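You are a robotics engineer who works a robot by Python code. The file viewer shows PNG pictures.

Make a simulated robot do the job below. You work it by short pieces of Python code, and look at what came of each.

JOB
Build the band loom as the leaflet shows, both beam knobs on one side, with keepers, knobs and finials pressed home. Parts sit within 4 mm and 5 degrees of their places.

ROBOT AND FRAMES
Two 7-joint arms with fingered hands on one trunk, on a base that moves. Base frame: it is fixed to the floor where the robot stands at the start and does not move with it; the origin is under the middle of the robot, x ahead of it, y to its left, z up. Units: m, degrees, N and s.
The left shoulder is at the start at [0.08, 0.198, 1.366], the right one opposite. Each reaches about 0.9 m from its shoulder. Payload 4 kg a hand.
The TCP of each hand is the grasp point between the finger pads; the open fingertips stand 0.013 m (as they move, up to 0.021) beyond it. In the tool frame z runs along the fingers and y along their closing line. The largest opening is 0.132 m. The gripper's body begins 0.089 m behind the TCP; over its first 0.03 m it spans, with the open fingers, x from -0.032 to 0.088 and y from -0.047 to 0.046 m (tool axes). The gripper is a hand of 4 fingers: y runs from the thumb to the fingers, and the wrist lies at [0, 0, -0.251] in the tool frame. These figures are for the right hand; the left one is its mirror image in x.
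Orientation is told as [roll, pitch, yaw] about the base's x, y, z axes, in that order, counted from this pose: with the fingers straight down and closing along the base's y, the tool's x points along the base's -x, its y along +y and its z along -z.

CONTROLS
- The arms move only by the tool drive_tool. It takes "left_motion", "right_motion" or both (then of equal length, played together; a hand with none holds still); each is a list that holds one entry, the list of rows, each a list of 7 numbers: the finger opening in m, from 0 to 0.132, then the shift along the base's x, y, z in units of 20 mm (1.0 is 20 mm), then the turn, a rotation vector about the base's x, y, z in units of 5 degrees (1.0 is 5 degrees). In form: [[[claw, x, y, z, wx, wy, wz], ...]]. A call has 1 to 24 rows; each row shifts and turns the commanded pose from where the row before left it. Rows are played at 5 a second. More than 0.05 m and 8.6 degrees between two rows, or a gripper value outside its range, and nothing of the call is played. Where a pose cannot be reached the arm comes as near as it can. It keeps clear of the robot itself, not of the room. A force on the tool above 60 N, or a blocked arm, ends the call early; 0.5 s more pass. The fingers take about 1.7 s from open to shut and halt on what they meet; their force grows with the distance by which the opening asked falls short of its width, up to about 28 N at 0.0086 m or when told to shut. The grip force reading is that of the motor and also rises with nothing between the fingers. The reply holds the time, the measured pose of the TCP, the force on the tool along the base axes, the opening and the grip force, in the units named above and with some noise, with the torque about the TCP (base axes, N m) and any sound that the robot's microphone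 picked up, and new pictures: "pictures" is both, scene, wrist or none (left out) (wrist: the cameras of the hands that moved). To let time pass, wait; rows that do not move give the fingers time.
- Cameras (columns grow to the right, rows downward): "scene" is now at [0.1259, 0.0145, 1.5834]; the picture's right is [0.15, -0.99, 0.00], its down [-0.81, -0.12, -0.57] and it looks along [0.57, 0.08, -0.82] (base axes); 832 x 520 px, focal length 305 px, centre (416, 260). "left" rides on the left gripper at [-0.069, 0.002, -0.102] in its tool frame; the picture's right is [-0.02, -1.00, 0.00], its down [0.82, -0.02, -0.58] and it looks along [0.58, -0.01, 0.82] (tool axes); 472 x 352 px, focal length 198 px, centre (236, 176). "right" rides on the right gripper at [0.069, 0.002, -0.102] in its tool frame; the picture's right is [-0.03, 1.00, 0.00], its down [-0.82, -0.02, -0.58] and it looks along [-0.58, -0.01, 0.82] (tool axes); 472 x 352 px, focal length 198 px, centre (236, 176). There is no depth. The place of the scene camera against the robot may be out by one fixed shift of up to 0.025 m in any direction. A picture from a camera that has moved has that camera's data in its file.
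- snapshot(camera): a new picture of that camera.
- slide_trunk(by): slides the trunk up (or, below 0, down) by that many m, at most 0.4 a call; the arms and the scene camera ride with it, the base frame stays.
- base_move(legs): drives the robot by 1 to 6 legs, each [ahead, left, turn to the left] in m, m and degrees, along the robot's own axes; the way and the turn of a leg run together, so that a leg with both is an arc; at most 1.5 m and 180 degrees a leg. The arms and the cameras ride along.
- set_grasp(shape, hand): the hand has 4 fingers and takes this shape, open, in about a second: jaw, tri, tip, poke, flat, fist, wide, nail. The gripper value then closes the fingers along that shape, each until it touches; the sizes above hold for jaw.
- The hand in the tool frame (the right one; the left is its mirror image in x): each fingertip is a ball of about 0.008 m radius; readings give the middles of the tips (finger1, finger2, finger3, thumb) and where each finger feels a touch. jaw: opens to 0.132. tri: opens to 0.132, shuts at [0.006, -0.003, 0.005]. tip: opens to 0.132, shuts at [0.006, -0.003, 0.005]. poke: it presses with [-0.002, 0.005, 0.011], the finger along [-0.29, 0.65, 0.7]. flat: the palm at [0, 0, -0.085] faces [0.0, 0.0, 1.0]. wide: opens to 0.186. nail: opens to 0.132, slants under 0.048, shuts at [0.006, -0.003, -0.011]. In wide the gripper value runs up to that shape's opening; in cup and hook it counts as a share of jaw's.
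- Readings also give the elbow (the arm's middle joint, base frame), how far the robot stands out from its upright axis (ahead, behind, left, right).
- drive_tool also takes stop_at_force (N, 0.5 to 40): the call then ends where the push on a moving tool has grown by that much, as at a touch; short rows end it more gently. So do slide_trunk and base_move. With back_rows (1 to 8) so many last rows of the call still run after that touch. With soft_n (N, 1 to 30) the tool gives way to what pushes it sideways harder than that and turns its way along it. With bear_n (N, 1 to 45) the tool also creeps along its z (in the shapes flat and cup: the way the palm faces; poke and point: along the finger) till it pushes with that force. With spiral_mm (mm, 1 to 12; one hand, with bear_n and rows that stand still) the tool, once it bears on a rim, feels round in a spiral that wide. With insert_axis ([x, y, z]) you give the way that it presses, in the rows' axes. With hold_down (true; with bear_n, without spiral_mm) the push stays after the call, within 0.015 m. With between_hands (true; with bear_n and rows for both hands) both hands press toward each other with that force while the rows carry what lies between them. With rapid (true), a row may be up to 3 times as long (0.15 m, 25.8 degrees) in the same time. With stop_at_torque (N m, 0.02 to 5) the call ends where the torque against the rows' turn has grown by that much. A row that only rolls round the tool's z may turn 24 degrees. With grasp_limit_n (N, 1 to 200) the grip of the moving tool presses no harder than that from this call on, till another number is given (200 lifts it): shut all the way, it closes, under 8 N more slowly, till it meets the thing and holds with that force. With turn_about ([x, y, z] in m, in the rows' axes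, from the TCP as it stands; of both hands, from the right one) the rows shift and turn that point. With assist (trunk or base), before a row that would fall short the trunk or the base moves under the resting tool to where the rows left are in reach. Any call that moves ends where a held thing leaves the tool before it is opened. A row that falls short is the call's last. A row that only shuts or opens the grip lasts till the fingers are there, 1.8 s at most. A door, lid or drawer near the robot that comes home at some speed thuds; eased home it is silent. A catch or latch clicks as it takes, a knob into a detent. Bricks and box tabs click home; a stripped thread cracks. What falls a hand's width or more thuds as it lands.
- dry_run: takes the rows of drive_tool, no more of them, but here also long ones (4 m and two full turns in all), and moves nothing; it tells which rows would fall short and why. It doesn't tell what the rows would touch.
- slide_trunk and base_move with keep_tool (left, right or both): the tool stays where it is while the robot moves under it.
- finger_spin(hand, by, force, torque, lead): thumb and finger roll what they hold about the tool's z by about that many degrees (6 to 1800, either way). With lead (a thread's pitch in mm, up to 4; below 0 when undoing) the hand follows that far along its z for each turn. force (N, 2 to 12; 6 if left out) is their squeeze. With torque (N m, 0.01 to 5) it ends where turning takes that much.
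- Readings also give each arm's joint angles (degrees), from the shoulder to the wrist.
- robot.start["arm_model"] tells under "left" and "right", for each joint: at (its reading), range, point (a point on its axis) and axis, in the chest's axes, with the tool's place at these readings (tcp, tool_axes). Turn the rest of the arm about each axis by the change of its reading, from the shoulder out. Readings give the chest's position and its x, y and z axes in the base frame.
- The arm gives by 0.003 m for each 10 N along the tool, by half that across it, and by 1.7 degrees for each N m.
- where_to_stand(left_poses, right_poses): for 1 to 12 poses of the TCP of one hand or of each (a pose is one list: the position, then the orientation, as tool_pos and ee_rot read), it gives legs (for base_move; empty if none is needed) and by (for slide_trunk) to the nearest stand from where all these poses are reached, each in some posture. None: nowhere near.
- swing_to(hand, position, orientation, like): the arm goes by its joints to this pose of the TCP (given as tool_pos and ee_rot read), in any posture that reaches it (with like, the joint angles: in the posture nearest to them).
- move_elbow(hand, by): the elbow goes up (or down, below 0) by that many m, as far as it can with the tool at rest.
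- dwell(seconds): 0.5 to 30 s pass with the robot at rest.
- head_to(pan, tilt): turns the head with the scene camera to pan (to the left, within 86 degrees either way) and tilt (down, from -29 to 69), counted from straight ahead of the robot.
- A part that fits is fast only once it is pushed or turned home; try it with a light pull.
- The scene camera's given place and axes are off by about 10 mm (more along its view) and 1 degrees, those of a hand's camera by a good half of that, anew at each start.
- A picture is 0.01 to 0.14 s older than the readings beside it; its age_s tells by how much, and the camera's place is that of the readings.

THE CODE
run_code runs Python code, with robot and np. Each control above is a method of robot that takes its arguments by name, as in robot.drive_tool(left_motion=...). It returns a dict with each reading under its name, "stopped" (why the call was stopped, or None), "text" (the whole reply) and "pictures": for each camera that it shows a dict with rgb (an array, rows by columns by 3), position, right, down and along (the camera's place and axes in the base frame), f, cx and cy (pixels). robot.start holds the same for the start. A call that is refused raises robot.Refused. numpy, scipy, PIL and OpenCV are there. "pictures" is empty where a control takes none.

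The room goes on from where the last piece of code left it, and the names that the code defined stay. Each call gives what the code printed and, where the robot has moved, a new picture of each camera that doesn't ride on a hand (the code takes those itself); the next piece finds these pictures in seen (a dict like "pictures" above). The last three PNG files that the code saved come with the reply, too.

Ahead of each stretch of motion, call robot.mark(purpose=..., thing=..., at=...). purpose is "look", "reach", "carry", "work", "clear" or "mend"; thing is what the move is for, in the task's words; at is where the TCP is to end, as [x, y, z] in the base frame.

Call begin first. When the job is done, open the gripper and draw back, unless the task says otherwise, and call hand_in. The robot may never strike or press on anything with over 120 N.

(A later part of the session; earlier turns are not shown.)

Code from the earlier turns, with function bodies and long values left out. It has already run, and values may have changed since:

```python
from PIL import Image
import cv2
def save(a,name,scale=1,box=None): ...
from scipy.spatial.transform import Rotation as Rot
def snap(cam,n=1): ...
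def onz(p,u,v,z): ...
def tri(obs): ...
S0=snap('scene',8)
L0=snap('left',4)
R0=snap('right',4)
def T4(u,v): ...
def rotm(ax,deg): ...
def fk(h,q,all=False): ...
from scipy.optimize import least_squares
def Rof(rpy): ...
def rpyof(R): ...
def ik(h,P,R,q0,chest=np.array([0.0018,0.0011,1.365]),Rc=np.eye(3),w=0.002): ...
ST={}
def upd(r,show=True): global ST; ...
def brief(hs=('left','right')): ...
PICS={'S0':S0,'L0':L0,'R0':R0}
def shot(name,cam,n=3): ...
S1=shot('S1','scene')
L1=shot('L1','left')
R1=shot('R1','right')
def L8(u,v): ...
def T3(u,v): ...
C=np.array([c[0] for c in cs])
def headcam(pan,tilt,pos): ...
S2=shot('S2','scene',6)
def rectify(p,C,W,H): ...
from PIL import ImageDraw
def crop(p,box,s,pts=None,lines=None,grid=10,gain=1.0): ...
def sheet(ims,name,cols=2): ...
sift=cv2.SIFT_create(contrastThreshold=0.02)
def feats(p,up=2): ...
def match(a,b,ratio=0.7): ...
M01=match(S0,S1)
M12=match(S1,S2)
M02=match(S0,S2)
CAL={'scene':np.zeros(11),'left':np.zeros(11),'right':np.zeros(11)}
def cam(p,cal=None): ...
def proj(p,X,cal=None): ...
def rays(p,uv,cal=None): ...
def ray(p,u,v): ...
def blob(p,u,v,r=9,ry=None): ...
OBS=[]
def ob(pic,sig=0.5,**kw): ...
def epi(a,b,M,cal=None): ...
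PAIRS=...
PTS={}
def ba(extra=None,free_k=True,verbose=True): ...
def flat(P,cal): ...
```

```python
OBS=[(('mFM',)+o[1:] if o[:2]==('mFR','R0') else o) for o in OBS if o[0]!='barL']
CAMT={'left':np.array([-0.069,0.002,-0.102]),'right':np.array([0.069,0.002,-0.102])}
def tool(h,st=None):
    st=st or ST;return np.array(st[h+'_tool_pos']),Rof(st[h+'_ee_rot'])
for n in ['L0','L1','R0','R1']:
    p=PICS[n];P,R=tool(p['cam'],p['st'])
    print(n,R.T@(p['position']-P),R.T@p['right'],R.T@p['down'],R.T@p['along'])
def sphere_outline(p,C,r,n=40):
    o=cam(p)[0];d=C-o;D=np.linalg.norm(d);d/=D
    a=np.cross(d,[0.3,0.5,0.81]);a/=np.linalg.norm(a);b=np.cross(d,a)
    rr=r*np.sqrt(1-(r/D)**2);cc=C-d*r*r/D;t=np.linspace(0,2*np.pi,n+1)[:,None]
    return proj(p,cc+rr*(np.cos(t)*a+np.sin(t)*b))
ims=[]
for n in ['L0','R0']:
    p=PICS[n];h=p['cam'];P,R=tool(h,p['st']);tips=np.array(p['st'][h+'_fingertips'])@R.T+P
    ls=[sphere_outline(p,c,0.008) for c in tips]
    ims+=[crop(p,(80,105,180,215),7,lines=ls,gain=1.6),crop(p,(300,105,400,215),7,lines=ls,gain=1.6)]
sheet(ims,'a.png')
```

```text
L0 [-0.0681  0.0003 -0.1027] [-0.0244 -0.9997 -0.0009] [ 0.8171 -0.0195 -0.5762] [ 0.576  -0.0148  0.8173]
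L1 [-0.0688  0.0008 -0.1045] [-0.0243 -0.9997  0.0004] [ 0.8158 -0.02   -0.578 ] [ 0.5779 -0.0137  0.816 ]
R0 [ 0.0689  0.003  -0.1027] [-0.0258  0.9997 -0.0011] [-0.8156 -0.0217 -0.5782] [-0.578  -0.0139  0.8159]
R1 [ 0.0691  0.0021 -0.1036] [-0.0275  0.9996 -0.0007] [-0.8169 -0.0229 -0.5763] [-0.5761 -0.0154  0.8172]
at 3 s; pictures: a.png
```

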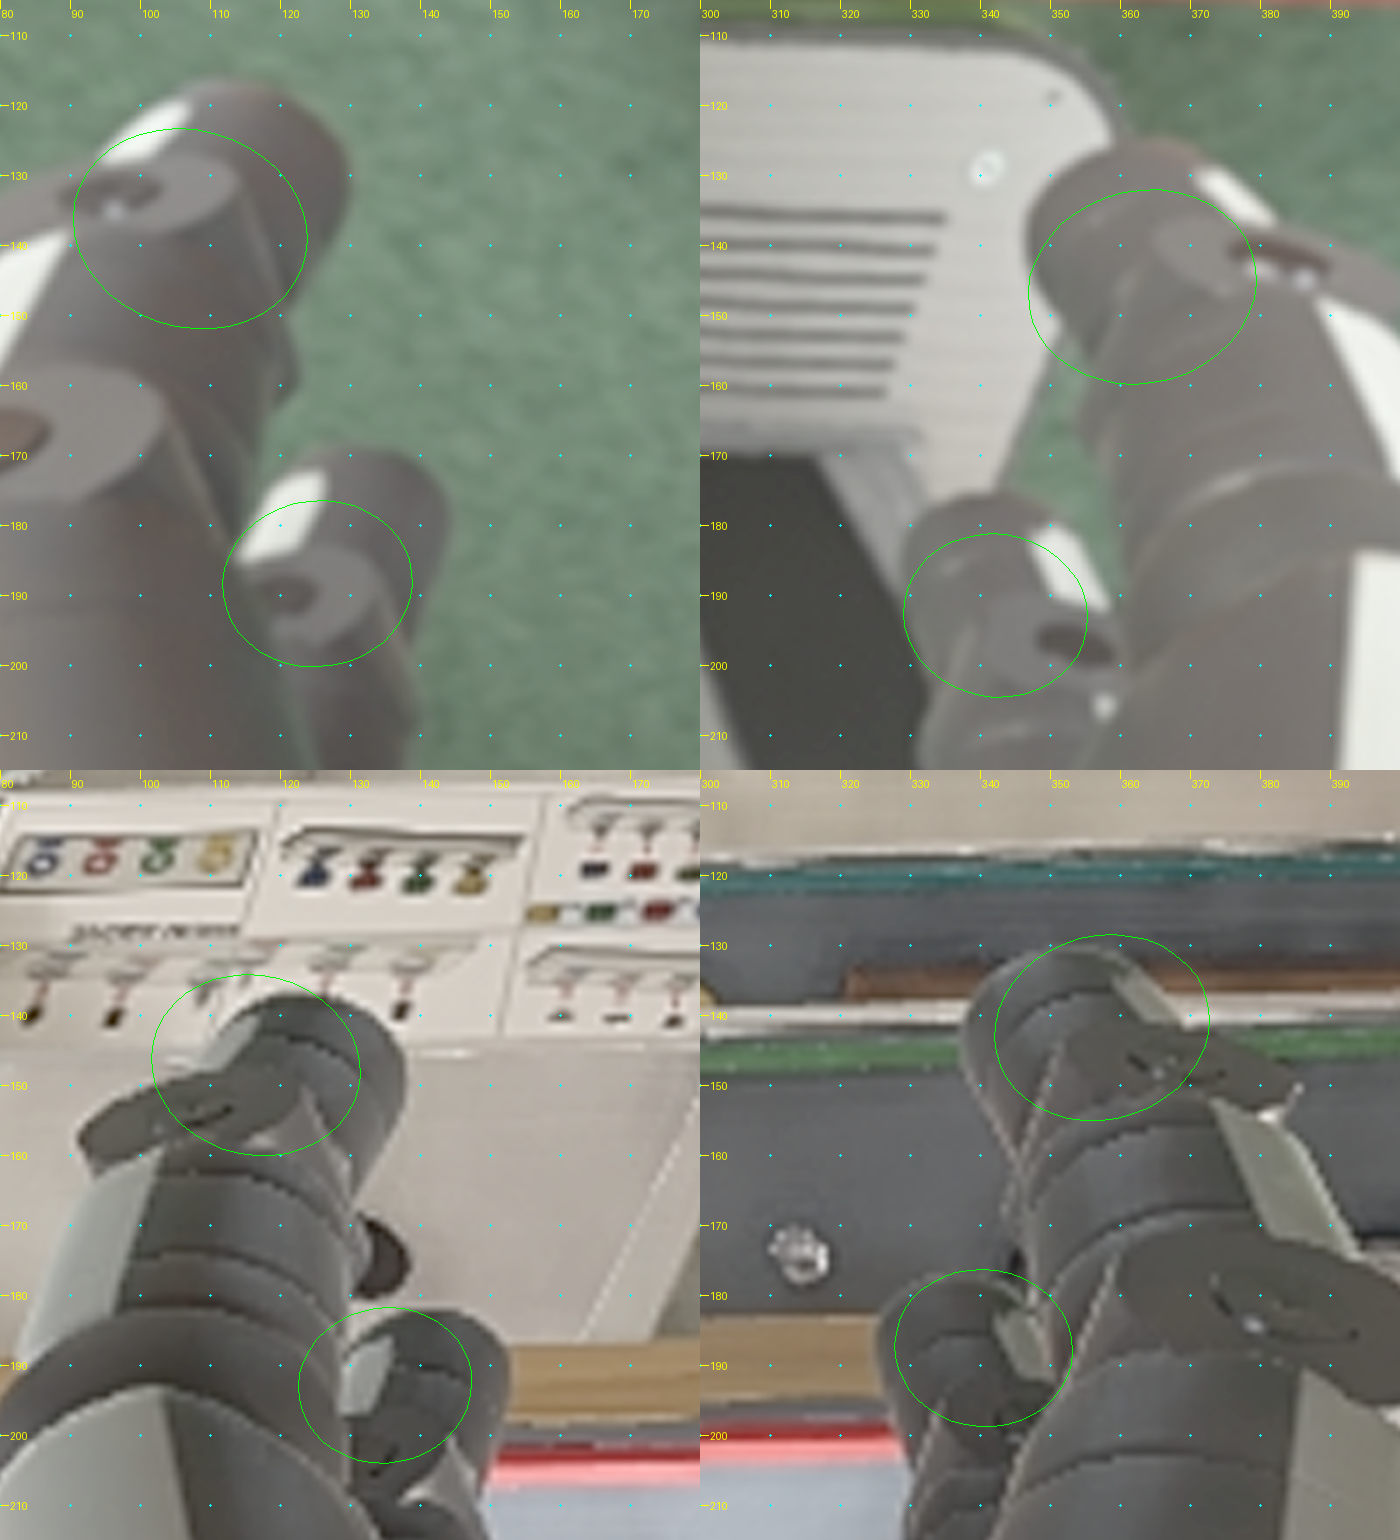

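```python
for h in ('left','right'):
    a=[robot.snapshot(camera=h)['pictures'][h] for i in range(5)]
    print(h,np.array([np.r_[x['position'],x['along'],x['right']] for x in a]))
L2=shot('L2','left');R2=shot('R2','right')
for n in ['L2','R2']:
    p=PICS[n];P,R=tool(p['cam'],p['st'])
    print(n,R.T@(p['position']-P),R.T@p['right'],R.T@p['down'],R.T@p['along'])
```

```text
left [[ 0.5716  0.4526  1.0909 -0.5775 -0.0105 -0.8164  0.0218 -0.9998 -0.0026]
 [ 0.5716  0.4526  1.0909 -0.5775 -0.0105 -0.8164  0.0218 -0.9998 -0.0026]
 [ 0.5716  0.4526  1.0909 -0.5775 -0.0105 -0.8164  0.0218 -0.9998 -0.0026]
 [ 0.5716  0.4526  1.0909 -0.5775 -0.0105 -0.8164  0.0218 -0.9998 -0.0026]
 [ 0.5716  0.4526  1.0909 -0.5775 -0.0105 -0.8164  0.0218 -0.9998 -0.0026]]
right [[ 0.3358  0.0572  1.0896  0.5759 -0.018  -0.8173  0.028   0.9996 -0.0023]
 [ 0.3358  0.0572  1.0896  0.5759 -0.018  -0.8173  0.028   0.9996 -0.0023]
 [ 0.3358  0.0572  1.0896  0.5759 -0.018  -0.8173  0.028   0.9996 -0.0023]
 [ 0.3358  0.0572  1.0896  0.5759 -0.018  -0.8173  0.028   0.9996 -0.0023]
 [ 0.3358  0.0572  1.0896  0.5759 -0.018  -0.8173  0.028   0.9996 -0.0023]]
L2 [-0.0701  0.0016 -0.1031] [-0.0253 -0.9997  0.0009] [ 0.8151 -0.0211 -0.5791] [ 0.5789 -0.0139  0.8154]
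R2 [ 0.0691  0.0018 -0.102 ] [-0.0263  0.9996  0.0005] [-0.8161 -0.021  -0.5776] [-0.5774 -0.0156  0.8163]
at 3 s; pictures: none, as the robot has not moved
```

```python
from scipy.ndimage import map_coordinates, gaussian_filter1d
HE={'left':[],'right':[]}
def camR(p):
    U,_,Vt=np.linalg.svd(np.stack([p['right'],p['down'],p['along']],1));return U@Vt
def he_add(p,st):
    h=p['cam'];P,R=tool(h,st);HE[h].append((R.T@(p['position']-P),R.T@camR(p)))
def he(h):
    t=np.mean([x[0] for x in HE[h]]+[CAMT[h]]*4,0);R=Rot.from_matrix([x[1] for x in HE[h]]).mean().as_matrix();return t,R
for n in ['L0','R0','L2','R2']: he_add(PICS[n],PICS[n]['st'])
def ptool(p):
    t,Rc=he(p['cam']);R=camR(p)@Rc.T;return p['position']-R@t,R
def samp(p,uv):
    uv=np.asarray(uv);a=p['rgb'].astype(float)
    return np.stack([map_coordinates(a[...,c],[uv[...,1]-.5,uv[...,0]-.5],order=1,mode='nearest') for c in range(3)],-1)
def edge_at(p,q,n,w=3,pol=None):
    t=np.arange(-w-1.5,w+1.51,.125);v=samp(p,q+t[:,None]*n)
    g=gaussian_filter1d(v,4,axis=0,order=1,mode='nearest')*8
    m=np.linalg.norm(g,axis=1) if pol is None else np.maximum(g@np.array(pol,float),0)
    m[abs(t)>w]=0;i=np.argmax(m)
    if abs(t[i])>w-.2: return q+t[i]*n,0
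    return q+t[i]*n,m[i]
TIPO=[]  # (picture, tip index, uv)
def tip_arc(n,i,c,r,a0,a1,w=3.5):
    p=PICS[n];out=[]
    for a in np.radians(np.linspace(a0,a1,12)):
        d=np.array([np.cos(a),-np.sin(a)]);q,m=edge_at(p,np.array(c)+r*d,d,w)
        if m>8: out.append(q);TIPO.append((n,i,q))
    return out
def tipidx(n,c):
    p=PICS[n];P,R=ptool(p);uv=proj(p,np.array(p['st'][p['cam']+'_fingertips'])@R.T+P);return int(np.argmin(np.linalg.norm(uv-c,axis=1)))
ims=[]
for n,ts in [('L0',[((114,132),15,-15,110),((131,181),12.5,-15,110),((362,139),15,70,195),((341,187),12,70,195)]),('R2',[((123,150),14,-15,110),((141,193),11.5,-15,110),((352,144),14,70,195),((337,188),11.5,70,195)])]:
    pts=[]
    for c,r,a0,a1 in ts: pts+=tip_arc(n,tipidx(n,c),c,r,a0,a1,2.5)
    ims+=[crop(PICS[n],(80,105,180,215),7,pts=pts,gain=1.6),crop(PICS[n],(300,105,400,215),7,pts=pts,gain=1.6)]
sheet(ims,'a.png')
def tipres(cal):
    r=[]
    for n in {t[0] for t in TIPO}:
        p=PICS[n];P,R=ptool(p);T=[t for t in TIPO if t[0]==n]
        C=np.array(p['st'][p['cam']+'_fingertips'])[[t[1] for t in T]]@R.T+P
        o,d=rays(p,[t[2] for t in T],cal);r+=list(np.linalg.norm(np.cross(C-o,d),axis=1))
    return np.array(r)
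def extra(P,cal):
    t=tipres(cal)
    return np.r_[flat(P,cal),(t-t.mean())/0.0008,(t.mean()-0.008)/0.0005]
ba(extra)
t=tipres(CAL);print(t.mean(),t.std())
```

```text
scene rot deg [ 1.0254 -0.86   -0.6069] mm [ 0.5742 -4.1953 -2.1832  6.0028 -0.7545  7.609 ] [ 0.008  -0.0024] 
    sd [0.111 0.062 0.074 2.926 4.102 7.224 1.348 2.943 7.907 0.005 0.002]
left rot deg [-0.3183 -0.3878 -0.7328] mm [ 0.069   3.1027 -1.0136 -0.     -0.      0.    ] [-0.0001  0.0006] 
    sd [0.395 0.406 0.159 1.234 0.972 0.715 0.001 0.001 0.001 0.003 0.003]
right rot deg [ 0.3686 -0.314   0.0226] mm [ -0.7167  -0.3639 -11.7214  -0.      -0.       0.    ] [-0.0004  0.0003] 
    sd [0.218 0.204 0.101 0.674 0.634 0.749 0.001 0.001 0.001 0.003 0.003]
bFR [0.5978 0.0915 0.9134] [1.2 0.8 0.9] [('S1', [0.2, 0.1]), ('R1', [0.2, 0.1]), ('S0', [0.1, 0.1])]
bNL [0.4418 0.4415 0.9134] [0.7 0.8 0.9] [('S1', [-0.3, 0.2]), ('L0', [0.1, -0.2])]
bNR [0.4386 0.0929 0.9134] [0.8 0.6 0.9] [('R1', [-0.0, -0.0])]
barR [0.6252 0.3725 0.9044] [1.9 1.8 1.9] [('S1', [0.0, -0.0]), ('R1', [0.0, -0.0])]
mFL [0.5787 0.4053 0.9134] [0.6 0.5 0.9] [('S0', [-0.1, 0.1]), ('L1', [0.0, -0.1])]
mFM [0.5779 0.2658 0.9134] [0.9 0.7 0.9] [('S0', [-0.1, 0.0]), ('S1', [0.0, -0.0]), ('S2', [-0.0, -0.0]), ('R0', [-0.1, -0.1])]
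mFR [0.5771 0.1265 0.9134] [0.9 0.7 0.9] [('S0', [-0.1, 0.1]), ('S1', [0.1, -0.0]), ('R1', [-0.0, 0.1])]
mNL [0.4628 0.4066 0.9134] [0.7 0.5 0.8] [('S1', [0.0, -0.2]), ('L0', [-0.1, 0.4]), ('L1', [0.2, -0.4])]
mNM [0.4621 0.2665 0.9134] [0.6 0.5 0.8] [('S1', [0.0, -0.1]), ('S2', [0.1, -0.1]), ('R1', [0.0, 0.3]), ('L0', [-0.2, 0.2])]
mNR [0.4606 0.1272 0.9134] [0.7 0.6 0.9] [('S0', [-0.1, -0.0]), ('R1', [-0.1, -0.0])]
rackNR [ 0.7086 -0.0178  0.9013] [3.1 1.3 2.7] [('S1', [0.0, 0.0]), ('R1', [0.0, 0.0])]
tan2 [ 0.6503 -0.202   0.893 ] [2.5 1.6 2.8] [('R0', [-0.1, 0.0]), ('S0', [-0.0, 0.1]), ('S1', [-0.1, -0.1])]
wash1 [0.7283 0.4007 0.8886] [2.3 1.7 2.3] [('R1', [-0.1, 0.2]), ('R0', [-0.0, -0.0]), ('S0', [-0.1, 0.2]), ('S1', [-0.1, -0.0])]
wash2 [0.7494 0.3247 0.8881] [2.7 1.7 2.8] [('R0', [0.6, -0.6]), ('S0', [0.3, -0.1]), ('S1', [0.2, -0.3])]
S0 S1 482 0.16015836572468445
S0 S2 168 0.1973196523754274
0.008301853799018322 0.0003143398376599945
at 3 s; pictures: a.png
```

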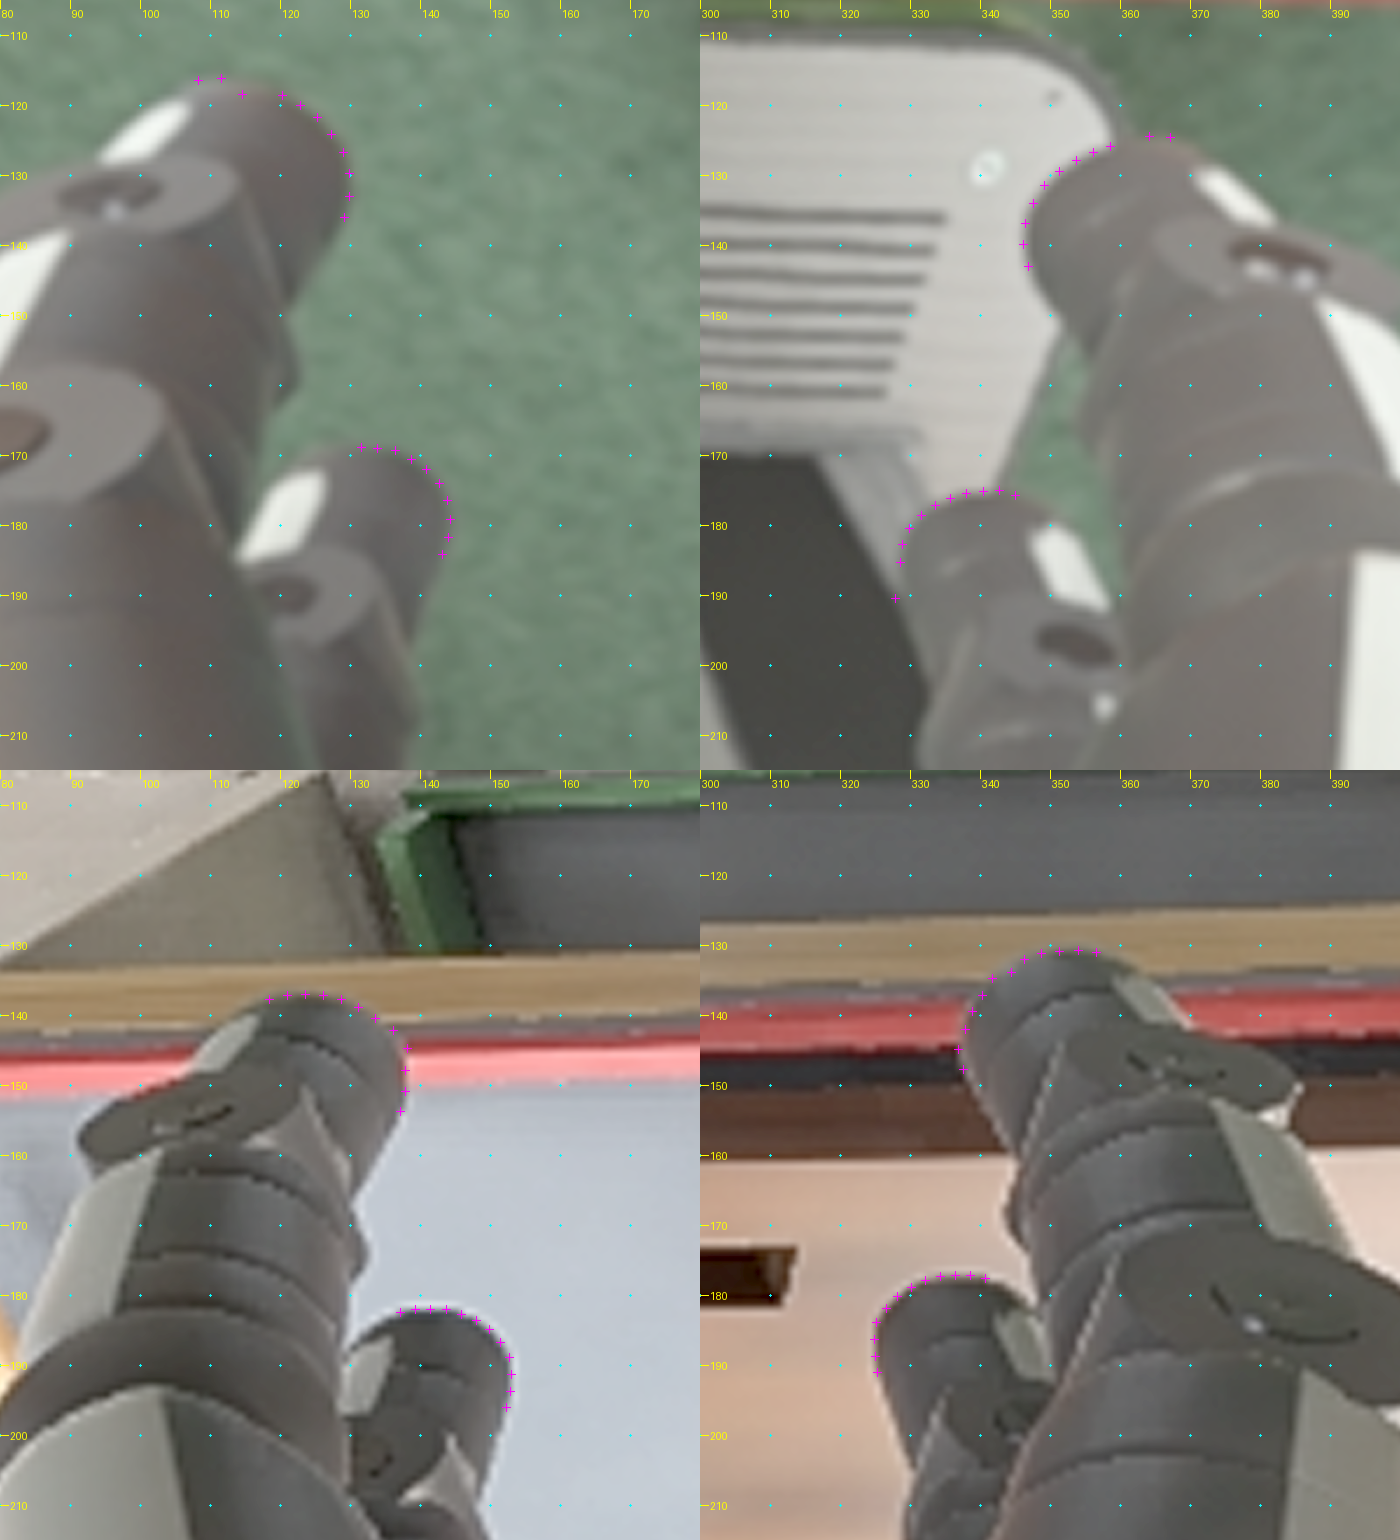

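```python
def onplane(p,uv,n,P0):
    o,d=rays(p,uv);n=np.array(n,float);return o+d*(((np.array(P0)-o)@n)/(d@n))[...,None]
print('rack top',[onz(S1,*q,0.9013) for q in [(397.7,262.3),(400,252.8),(500.7,265.2),(500.6,275.9)]])
print('up4 shoulder R',tri([(S1,494.6,271.6),(R1,212.3,285.6)]),'L',tri([(S1,481.3,270),(R1,230.3,285.5)]))
for q in [(403.7,243.0),(417,244.3),(486,252.9),(499.8,254.4),(481.3,270),(494.6,271.6)]: print(q,onplane(S1,q,[1,0,0],[.715,0,0]))
sheet([crop(S0,(360,200,470,255),14),crop(S2,(270,165,390,232),13)],'a.png',1)
```

```text
rack top [array([0.7094, 0.2641, 0.9013]), array([0.743 , 0.2641, 0.9013]), array([ 0.7441, -0.018 ,  0.9013]), array([ 0.7085, -0.0177,  0.9013])]
up4 shoulder R (array([ 0.7163, -0.0006,  0.9066]), [0.0, 0.0]) L (array([0.7157, 0.0345, 0.907 ]), [0.0005, 0.0005])
(403.7, 243.0) [0.715  0.2451 0.9828]
(417, 244.3) [0.715  0.2105 0.9842]
(486, 252.9) [0.715  0.036  0.9837]
(499.8, 254.4) [0.715  0.0021 0.9845]
(481.3, 270) [0.715  0.0351 0.9079]
(494.6, 271.6) [ 0.715  -0.0003  0.9084]
at 3 s; pictures: a.png
```

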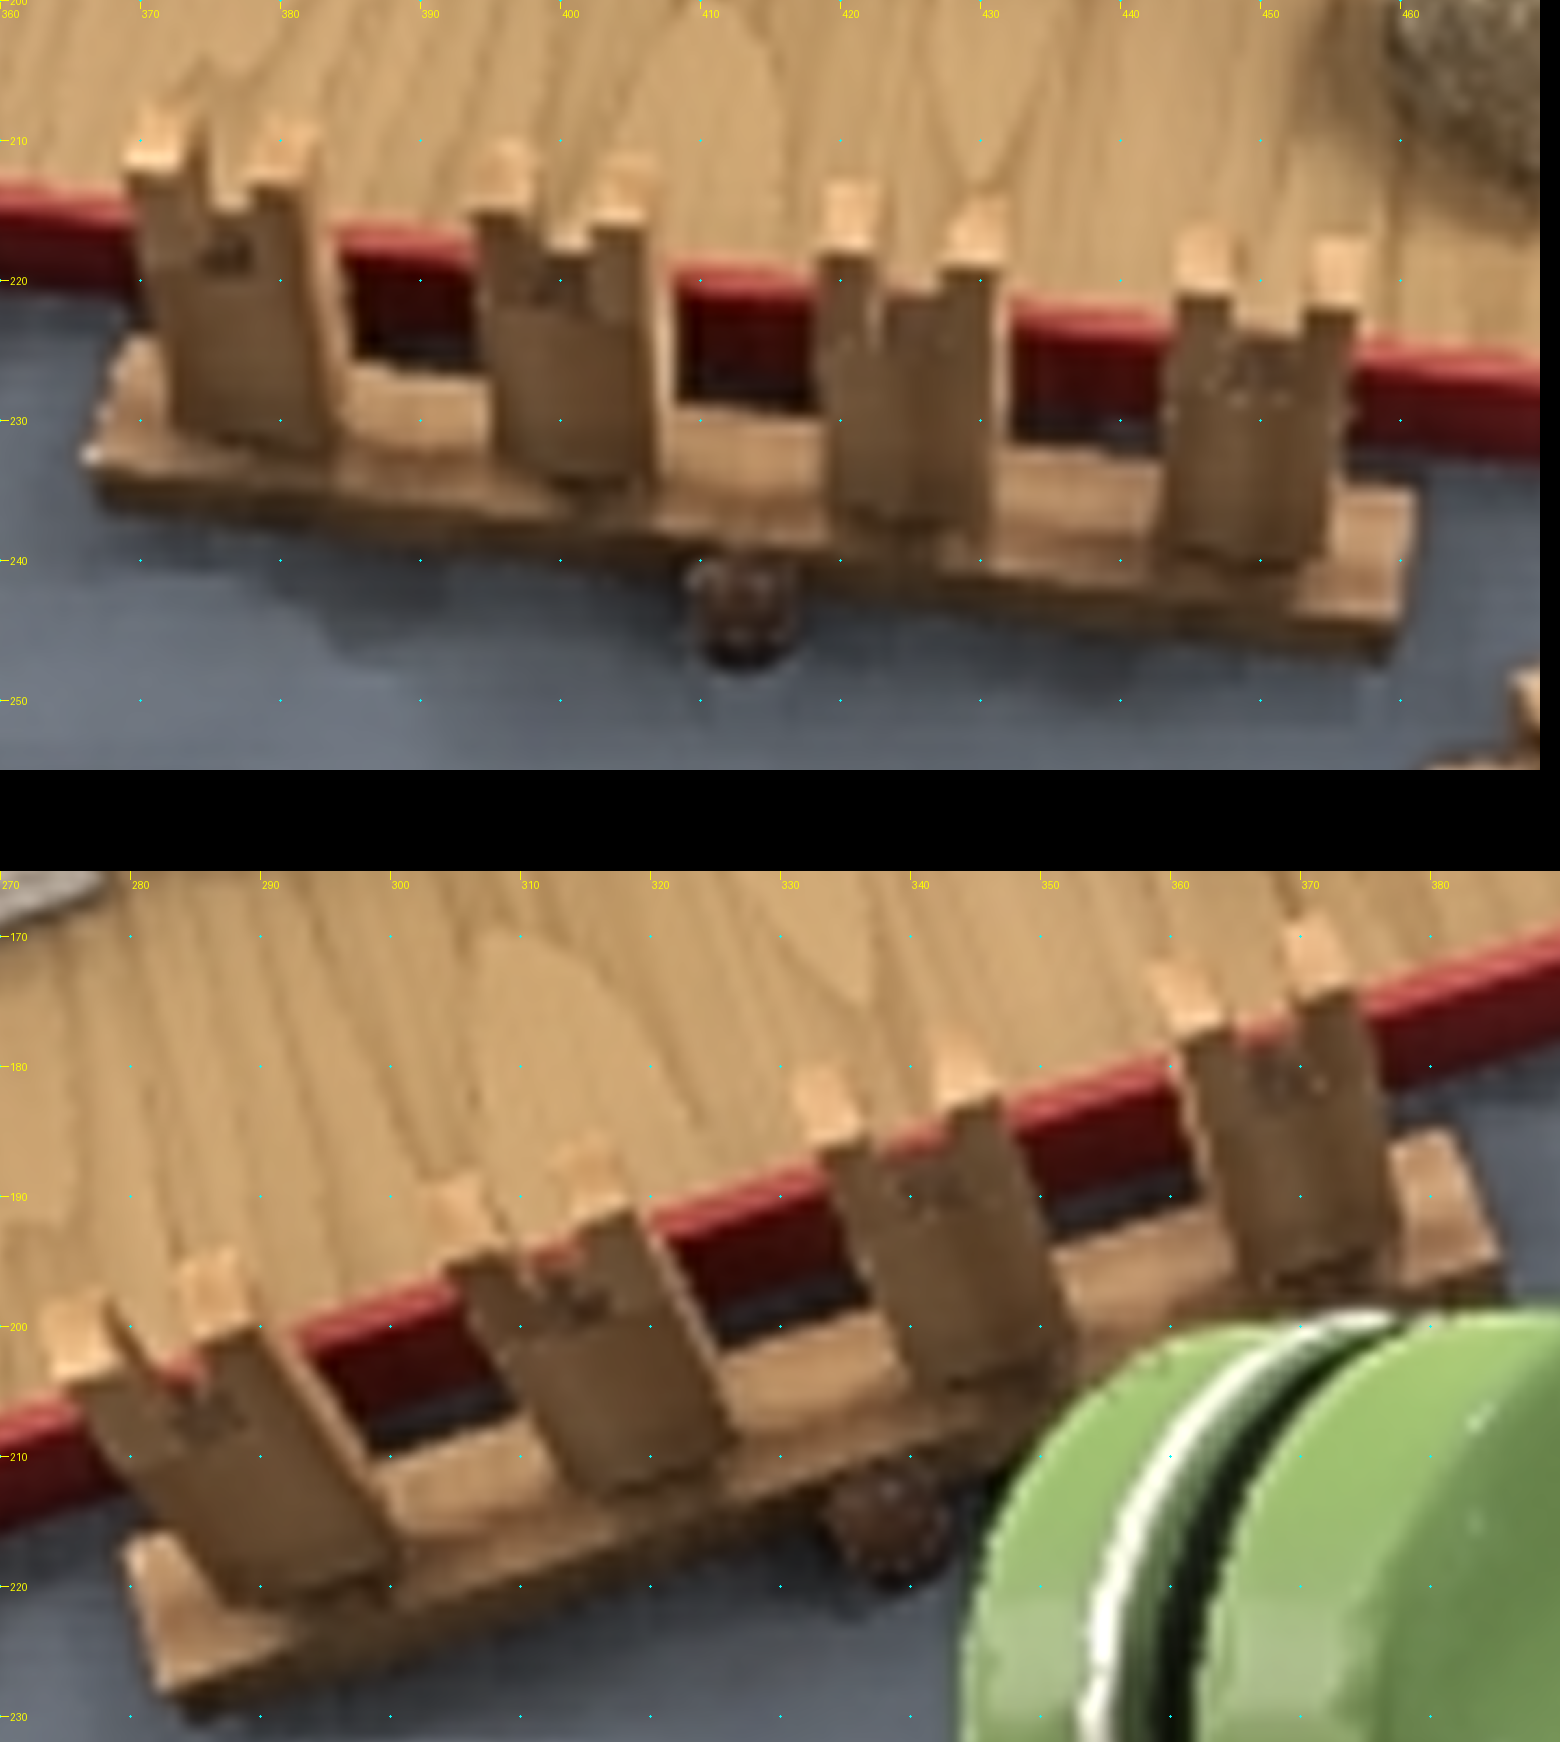

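```python
robot.mark(purpose='reach',thing='upright',at=[0.726,0.018,0.95])
r=upd(robot.set_grasp(shape='tri',hand='right'))
print(r['right_fingertips'])
R3=shot('R3','right');he_add(R3,ST)
save(R3['rgb'],'a.png',3)
```

```text
t 4.2 stopped: None base [0.088, 0.1127, -0.0] chest [0.0922, 0.1161, 1.3651]
  left [0.5016, 0.4513, 0.9878] [0.1, -0.1, -0.2] F [-0.5, 0.1, 1.0] T [-0.04, 0.0, 0.01] w 0.1318 g 0.0 q [22.9, -34.8, 88.0, 59.2, 59.4, -147.2, 126.5]
  right [0.4045, 0.055, 0.9875] [0.0, 0.1, -0.1] F [0.2, -0.1, 0.4] T [-0.05, -0.01, 0.03] w 0.1317 g 0.0 q [-30.6, -50.3, 78.8, 89.5, 106.1, 163.6, 46.7]
[[0.0174, 0.0743, 0.0053], [-0.0179, 0.0736, 0.005], [-0.0183, -0.0737, 0.0043], [0.0176, -0.0743, 0.0057]]
at 4 s; pictures: scene, a.png
```

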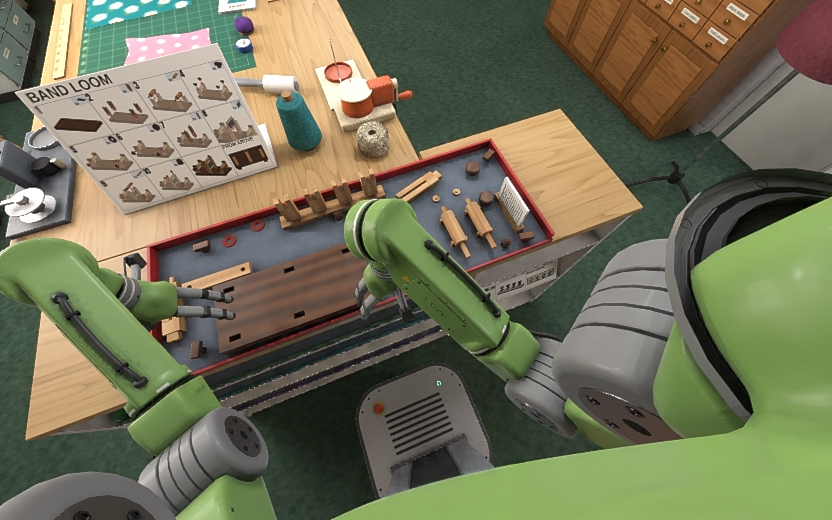

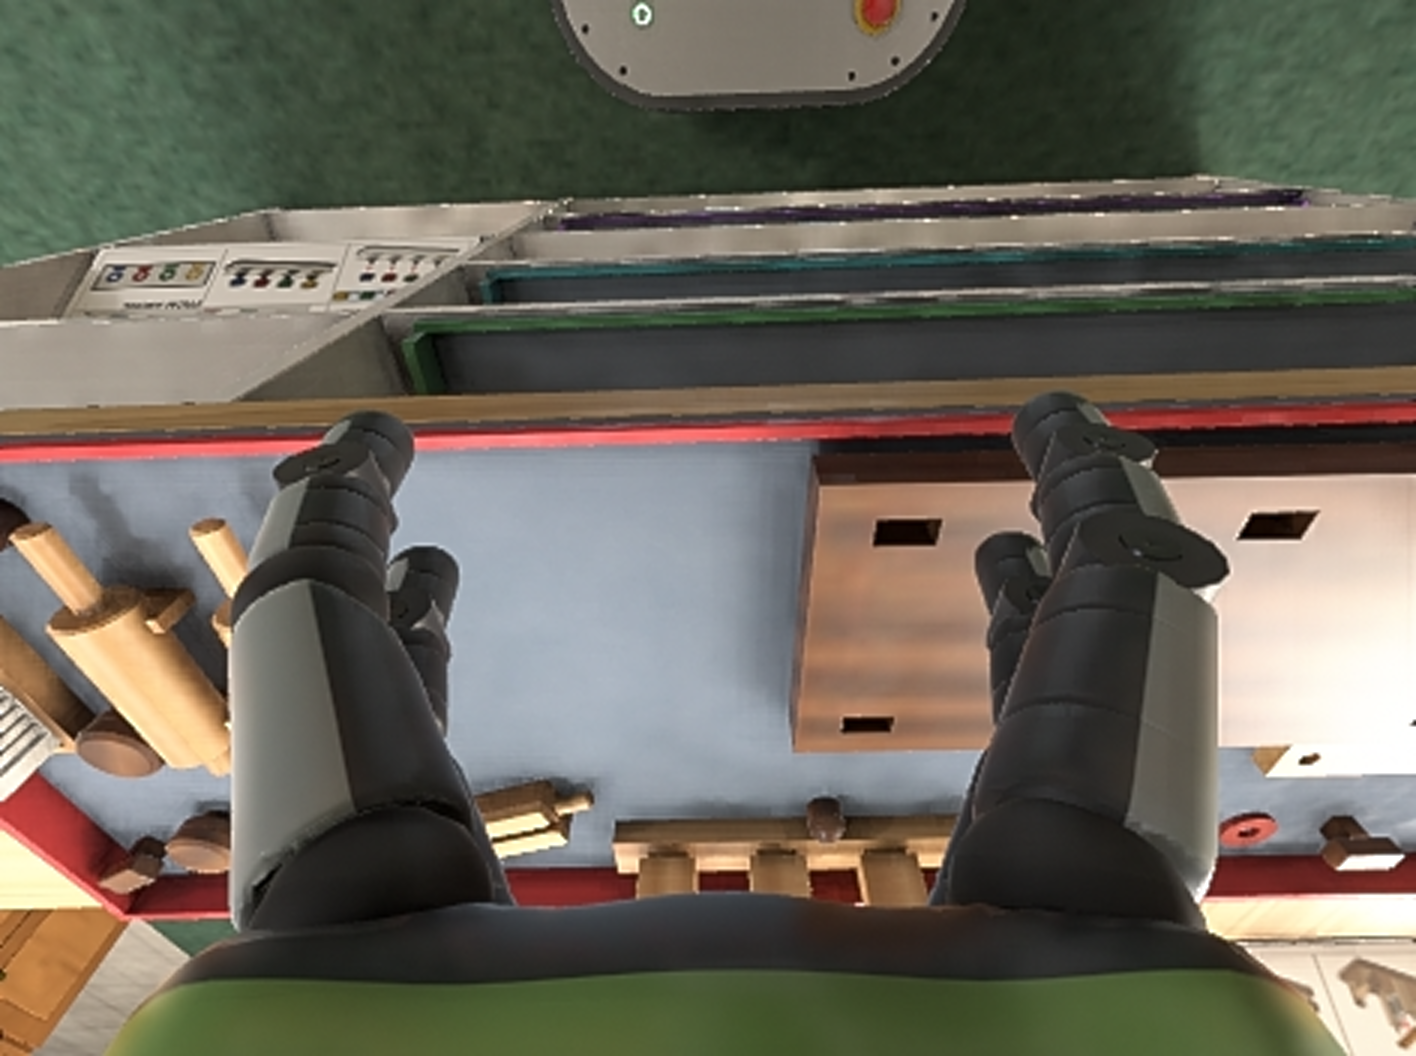

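```python
from scipy.spatial.transform import Slerp
TP={};GR={'left':0.132,'right':0.132};LOG=[]
def sync(hs=('left','right'),learn=True):
    for h in hs:
        p=dict(robot.snapshot(camera=h)['pictures'][h]);p['cam']=h
        if learn and h+'_tool_pos' in ST: he_add(p,ST)
        TP[h]=ptool(p)
def path(P0,R0,g0,wps,blend=0.04,vmax=0.04,wmax=8.0,n=None,ease=True):
    # dense path through the waypoints (P,R,grip), corners rounded
    Ps=[np.array(P0,float)];Rs=[R0];gs=[g0]
    for P,R,g in wps:
        Ps.append(np.array(Ps[-1] if P is None else P,float));Rs.append(Rs[-1] if R is None else (Rof(R) if np.size(R)==3 else R));gs.append(gs[-1] if g is None else g)
    Ps=np.array(Ps);rot=Rot.from_matrix(Rs)
    L=[max(np.linalg.norm(Ps[i+1]-Ps[i])/vmax,np.degrees((rot[i+1]*rot[i].inv()).magnitude())/wmax,abs(gs[i+1]-gs[i])/0.016,1e-3) for i in range(len(Ps)-1)]
    s=np.r_[0,np.cumsum(L)];t=np.linspace(0,s[-1],600)
    D=np.stack([np.interp(t,s,Ps[:,k]) for k in range(3)],1)
    for i in range(1,len(Ps)-1):
        la,lb=np.linalg.norm(Ps[i]-Ps[i-1]),np.linalg.norm(Ps[i+1]-Ps[i])
        if min(la,lb)<1e-4 or blend<=0: continue
        fa,fb=min(.5,blend/la),min(.5,blend/lb);ta,tb=s[i]-fa*L[i-1],s[i]+fb*L[i]
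        A,B=Ps[i]+(Ps[i-1]-Ps[i])*fa,Ps[i]+(Ps[i+1]-Ps[i])*fb;m=(t>ta)&(t<tb)
        u=np.interp(t[m],[ta,s[i],tb],[0,.5,1])[:,None];D[m]=(1-u)**2*A+2*u*(1-u)*Ps[i]+u*u*B
    need=int(np.ceil(s[-1]+(1.2 if ease else -1e-6)))
    if n is None: return max(need,1)
    w=np.ones(n)
    if ease and n>=2: w[-1]=.35
    if ease and n>=3: w[0]=.55;w[-2]=.85 if n>3 else 1
    tt=np.r_[0,np.cumsum(w)]/w.sum()*s[-1];tt[-1]=s[-1]
    P=np.stack([np.interp(tt,t,D[:,k]) for k in range(3)],1);Q=Slerp(s,rot)(np.clip(tt,0,s[-1]));G=np.interp(tt,s,gs)
    return [[float(np.clip(G[i+1],0,.186))]+list((P[i+1]-P[i])/.02)+list(np.degrees((Q[i+1]*Q[i].inv()).as_rotvec())/5) for i in range(n)]
def mkrows(wp,n=None,start=None,**k):
    st={h:(start or {}).get(h,TP[h]) for h in wp}
    n=n or max(path(*st[h],GR[h],w,**k) for h,w in wp.items())
    return {h:path(*st[h],GR[h],w,n=n,**k) for h,w in wp.items()}
def play(rows,show=True,**kw):
    n=len(next(iter(rows.values())));parts=-(-n//24);cut=np.linspace(0,n,parts+1).round().astype(int)
    for a,b in zip(cut[:-1],cut[1:]):
        r=robot.drive_tool(**{h+'_motion':[[list(map(float,x)) for x in rows[h][a:b]]] for h in rows},**kw)
        for h in rows: GR[h]=rows[h][b-1][0]
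        if r['stopped']: break
    upd(r,False);sync()
    if show:
        brief(list(rows))
        for h in rows: print('   exact',h,TP[h][0],rpyof(TP[h][1]).round(2))
        std=('time_s','left_','right_','trunk','robot x','stands','chest','head')
        for l in r['text'].split('\n'):
            if not l.startswith(std) or 'touch' in l or 'mean' in l: print('   >',l)
    return r
def go(left=None,right=None,n=None,blend=0.04,vmax=0.04,wmax=8.0,ease=True,start=None,show=True,**kw):
    wp={h:w for h,w in(('left',left),('right',right)) if w}
    return play(mkrows(wp,n,start,blend=blend,vmax=vmax,wmax=wmax,ease=ease),show,**kw)
def dry(left=None,right=None,**k):
    wp={h:w for h,w in(('left',left),('right',right)) if w}
    rows=mkrows(wp,**k);n=len(next(iter(rows.values())))
    if n>24: rows=mkrows(wp,24,**k)
    r=robot.dry_run(**{h+'_motion':[[list(map(float,x)) for x in rows[h]]] for h in rows});print(n,'rows;',r['text'])
sync(learn=False)
W=[([0.55,0.04,1.05],[0,0,45],0.095),([0.724,0.012,1.04],[0,0,90],0.06)]
dry(right=W)
robot.mark(purpose='reach',thing='upright',at=[0.724,0.012,1.04])
go(right=W)
print(ST['right_fingertips'])
upd(robot.head_to(pan=8,tilt=58),False);sync()
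R4=shot('R4','right');S3=shot('S3','scene')
save(R4['rgb'],'a.png',3)
```

```text
13 rows; every row is in reach
right fingertips at the last pose, as now bent (base frame): [[0.649, -0.006, 1.035], [0.649, 0.03, 1.035], [0.797, 0.03, 1.035], [0.797, -0.006, 1.035]]
t 8.0 stopped: None base [0.088, 0.1127, -0.0] chest [0.095, 0.1171, 1.3692]
  right [0.7227, 0.0118, 1.0394] [-0.1, 0.0, 89.8] F [0.8, 0.6, 0.2] T [0.0, 0.02, 0.02] w 0.0595 g 0.0 q [-9.9, 29.7, 54.0, 22.7, 129.7, 134.8, -40.4]
   exact right [0.7248 0.0128 1.0393] [-0.02  0.05 89.84]
   > right joints allow a turn about the tool's z of: [230.0, -140.0]
[[0.0176, 0.0379, 0.0051], [-0.0183, 0.0376, 0.0049], [-0.018, -0.0381, 0.0054], [0.0182, -0.038, 0.0059]]
at 9 s; pictures: scene, a.png
```

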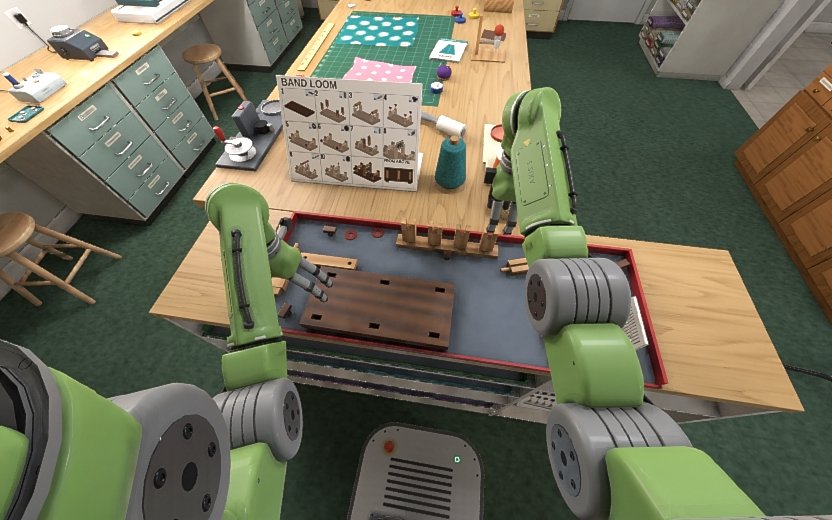

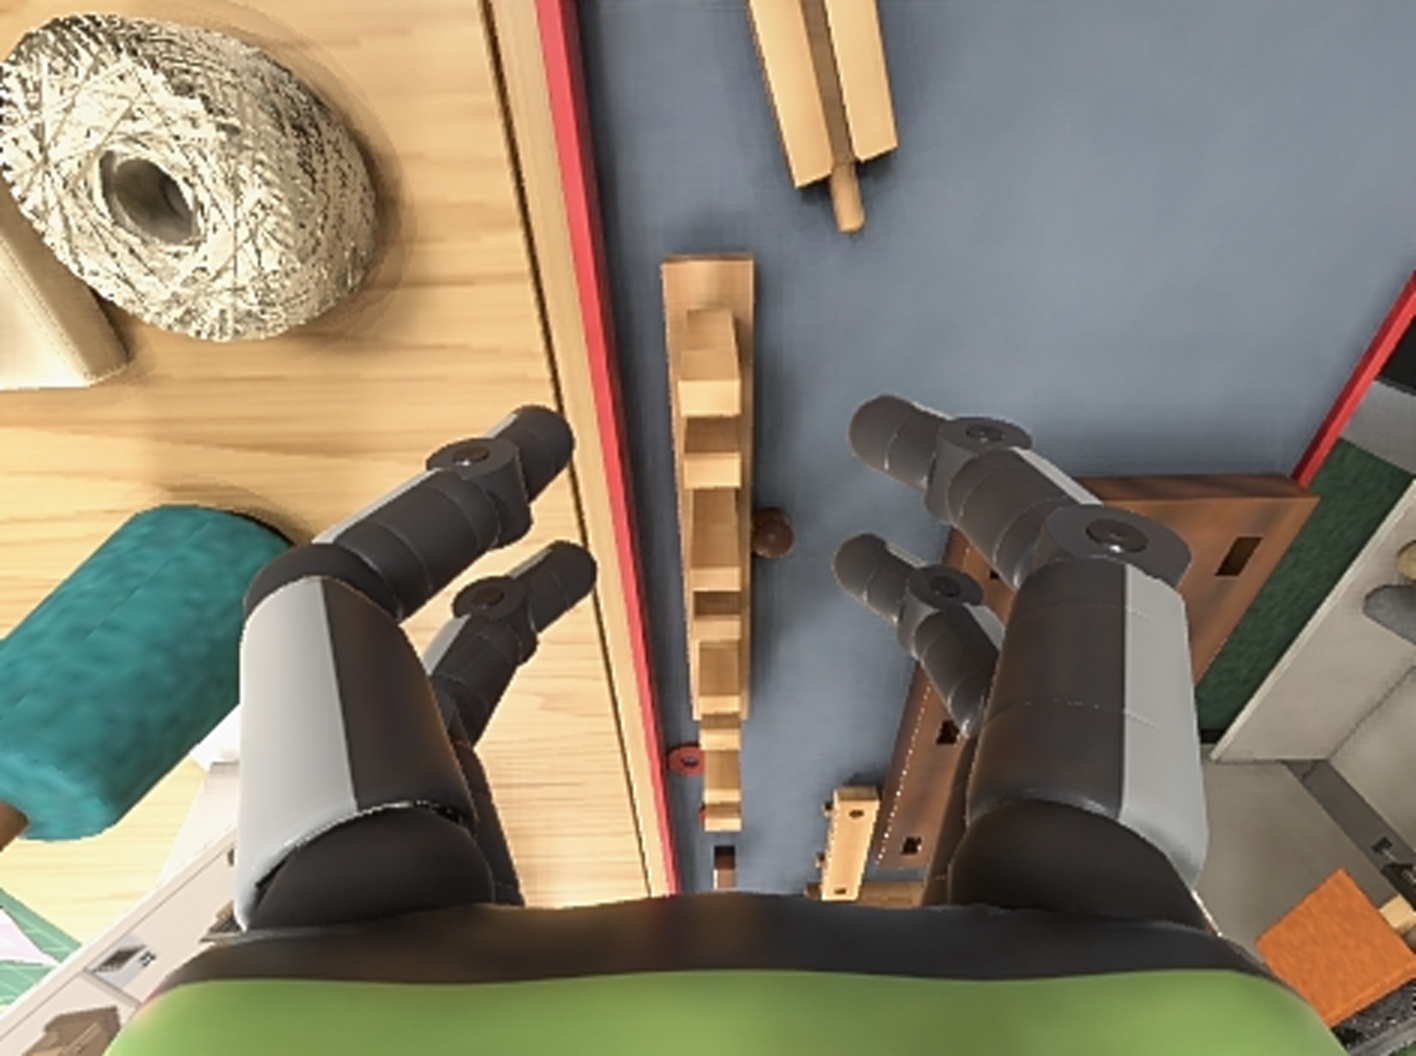

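```python
brief();print(TP)
for h in HE: print(h,np.array([x[0] for x in HE[h]]))
crop(R4,(200,75,280,205),10).save('a.png')
crop(R4,(200,140,450,310),6).save('b.png')
crop(S3,(385,195,530,285),11).save('c.png')
```

```text
t 9.3 stopped: None base [0.088, 0.1127, -0.0] chest [0.0951, 0.1171, 1.3692]
  left [0.5017, 0.4514, 0.9877] [0.1, -0.1, -0.2] F [-1.4, 0.1, 0.2] T [-0.01, -0.02, -0.01] w 0.1318 g 0.1 q [23.0, -35.0, 87.3, 59.9, 59.1, -146.7, 126.0]
  right [0.723, 0.0118, 1.0395] [-0.1, 0.0, 89.8] F [-0.2, -0.7, -0.9] T [-0.02, 0.0, -0.01] w 0.0595 g 0.1 q [-9.9, 29.8, 53.9, 22.6, 129.7, 134.8, -40.4]
{'left': (array([0.5024, 0.4514, 0.9883]), array([[-1.    ,  0.0033,  0.0009],
       [ 0.0033,  1.    ,  0.0022],
       [-0.0009,  0.0022, -1.    ]])), 'right': (array([0.7249, 0.0127, 1.0395]), array([[-0.0031, -1.    ,  0.0005],
       [-1.    ,  0.0031, -0.0006],
       [ 0.0006, -0.0005, -1.    ]]))}
left [[-0.0681  0.0003 -0.1027]
 [-0.0701  0.0016 -0.1031]
 [-0.0701  0.0015 -0.1031]
 [-0.0701  0.0016 -0.1031]]
right [[ 0.0689  0.003  -0.1027]
 [ 0.0691  0.0018 -0.102 ]
 [ 0.069   0.0019 -0.1021]
 [ 0.0678 -0.0005 -0.1021]
 [ 0.0678 -0.0005 -0.1021]]
at 9 s; pictures: a.png, b.png, c.png
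```

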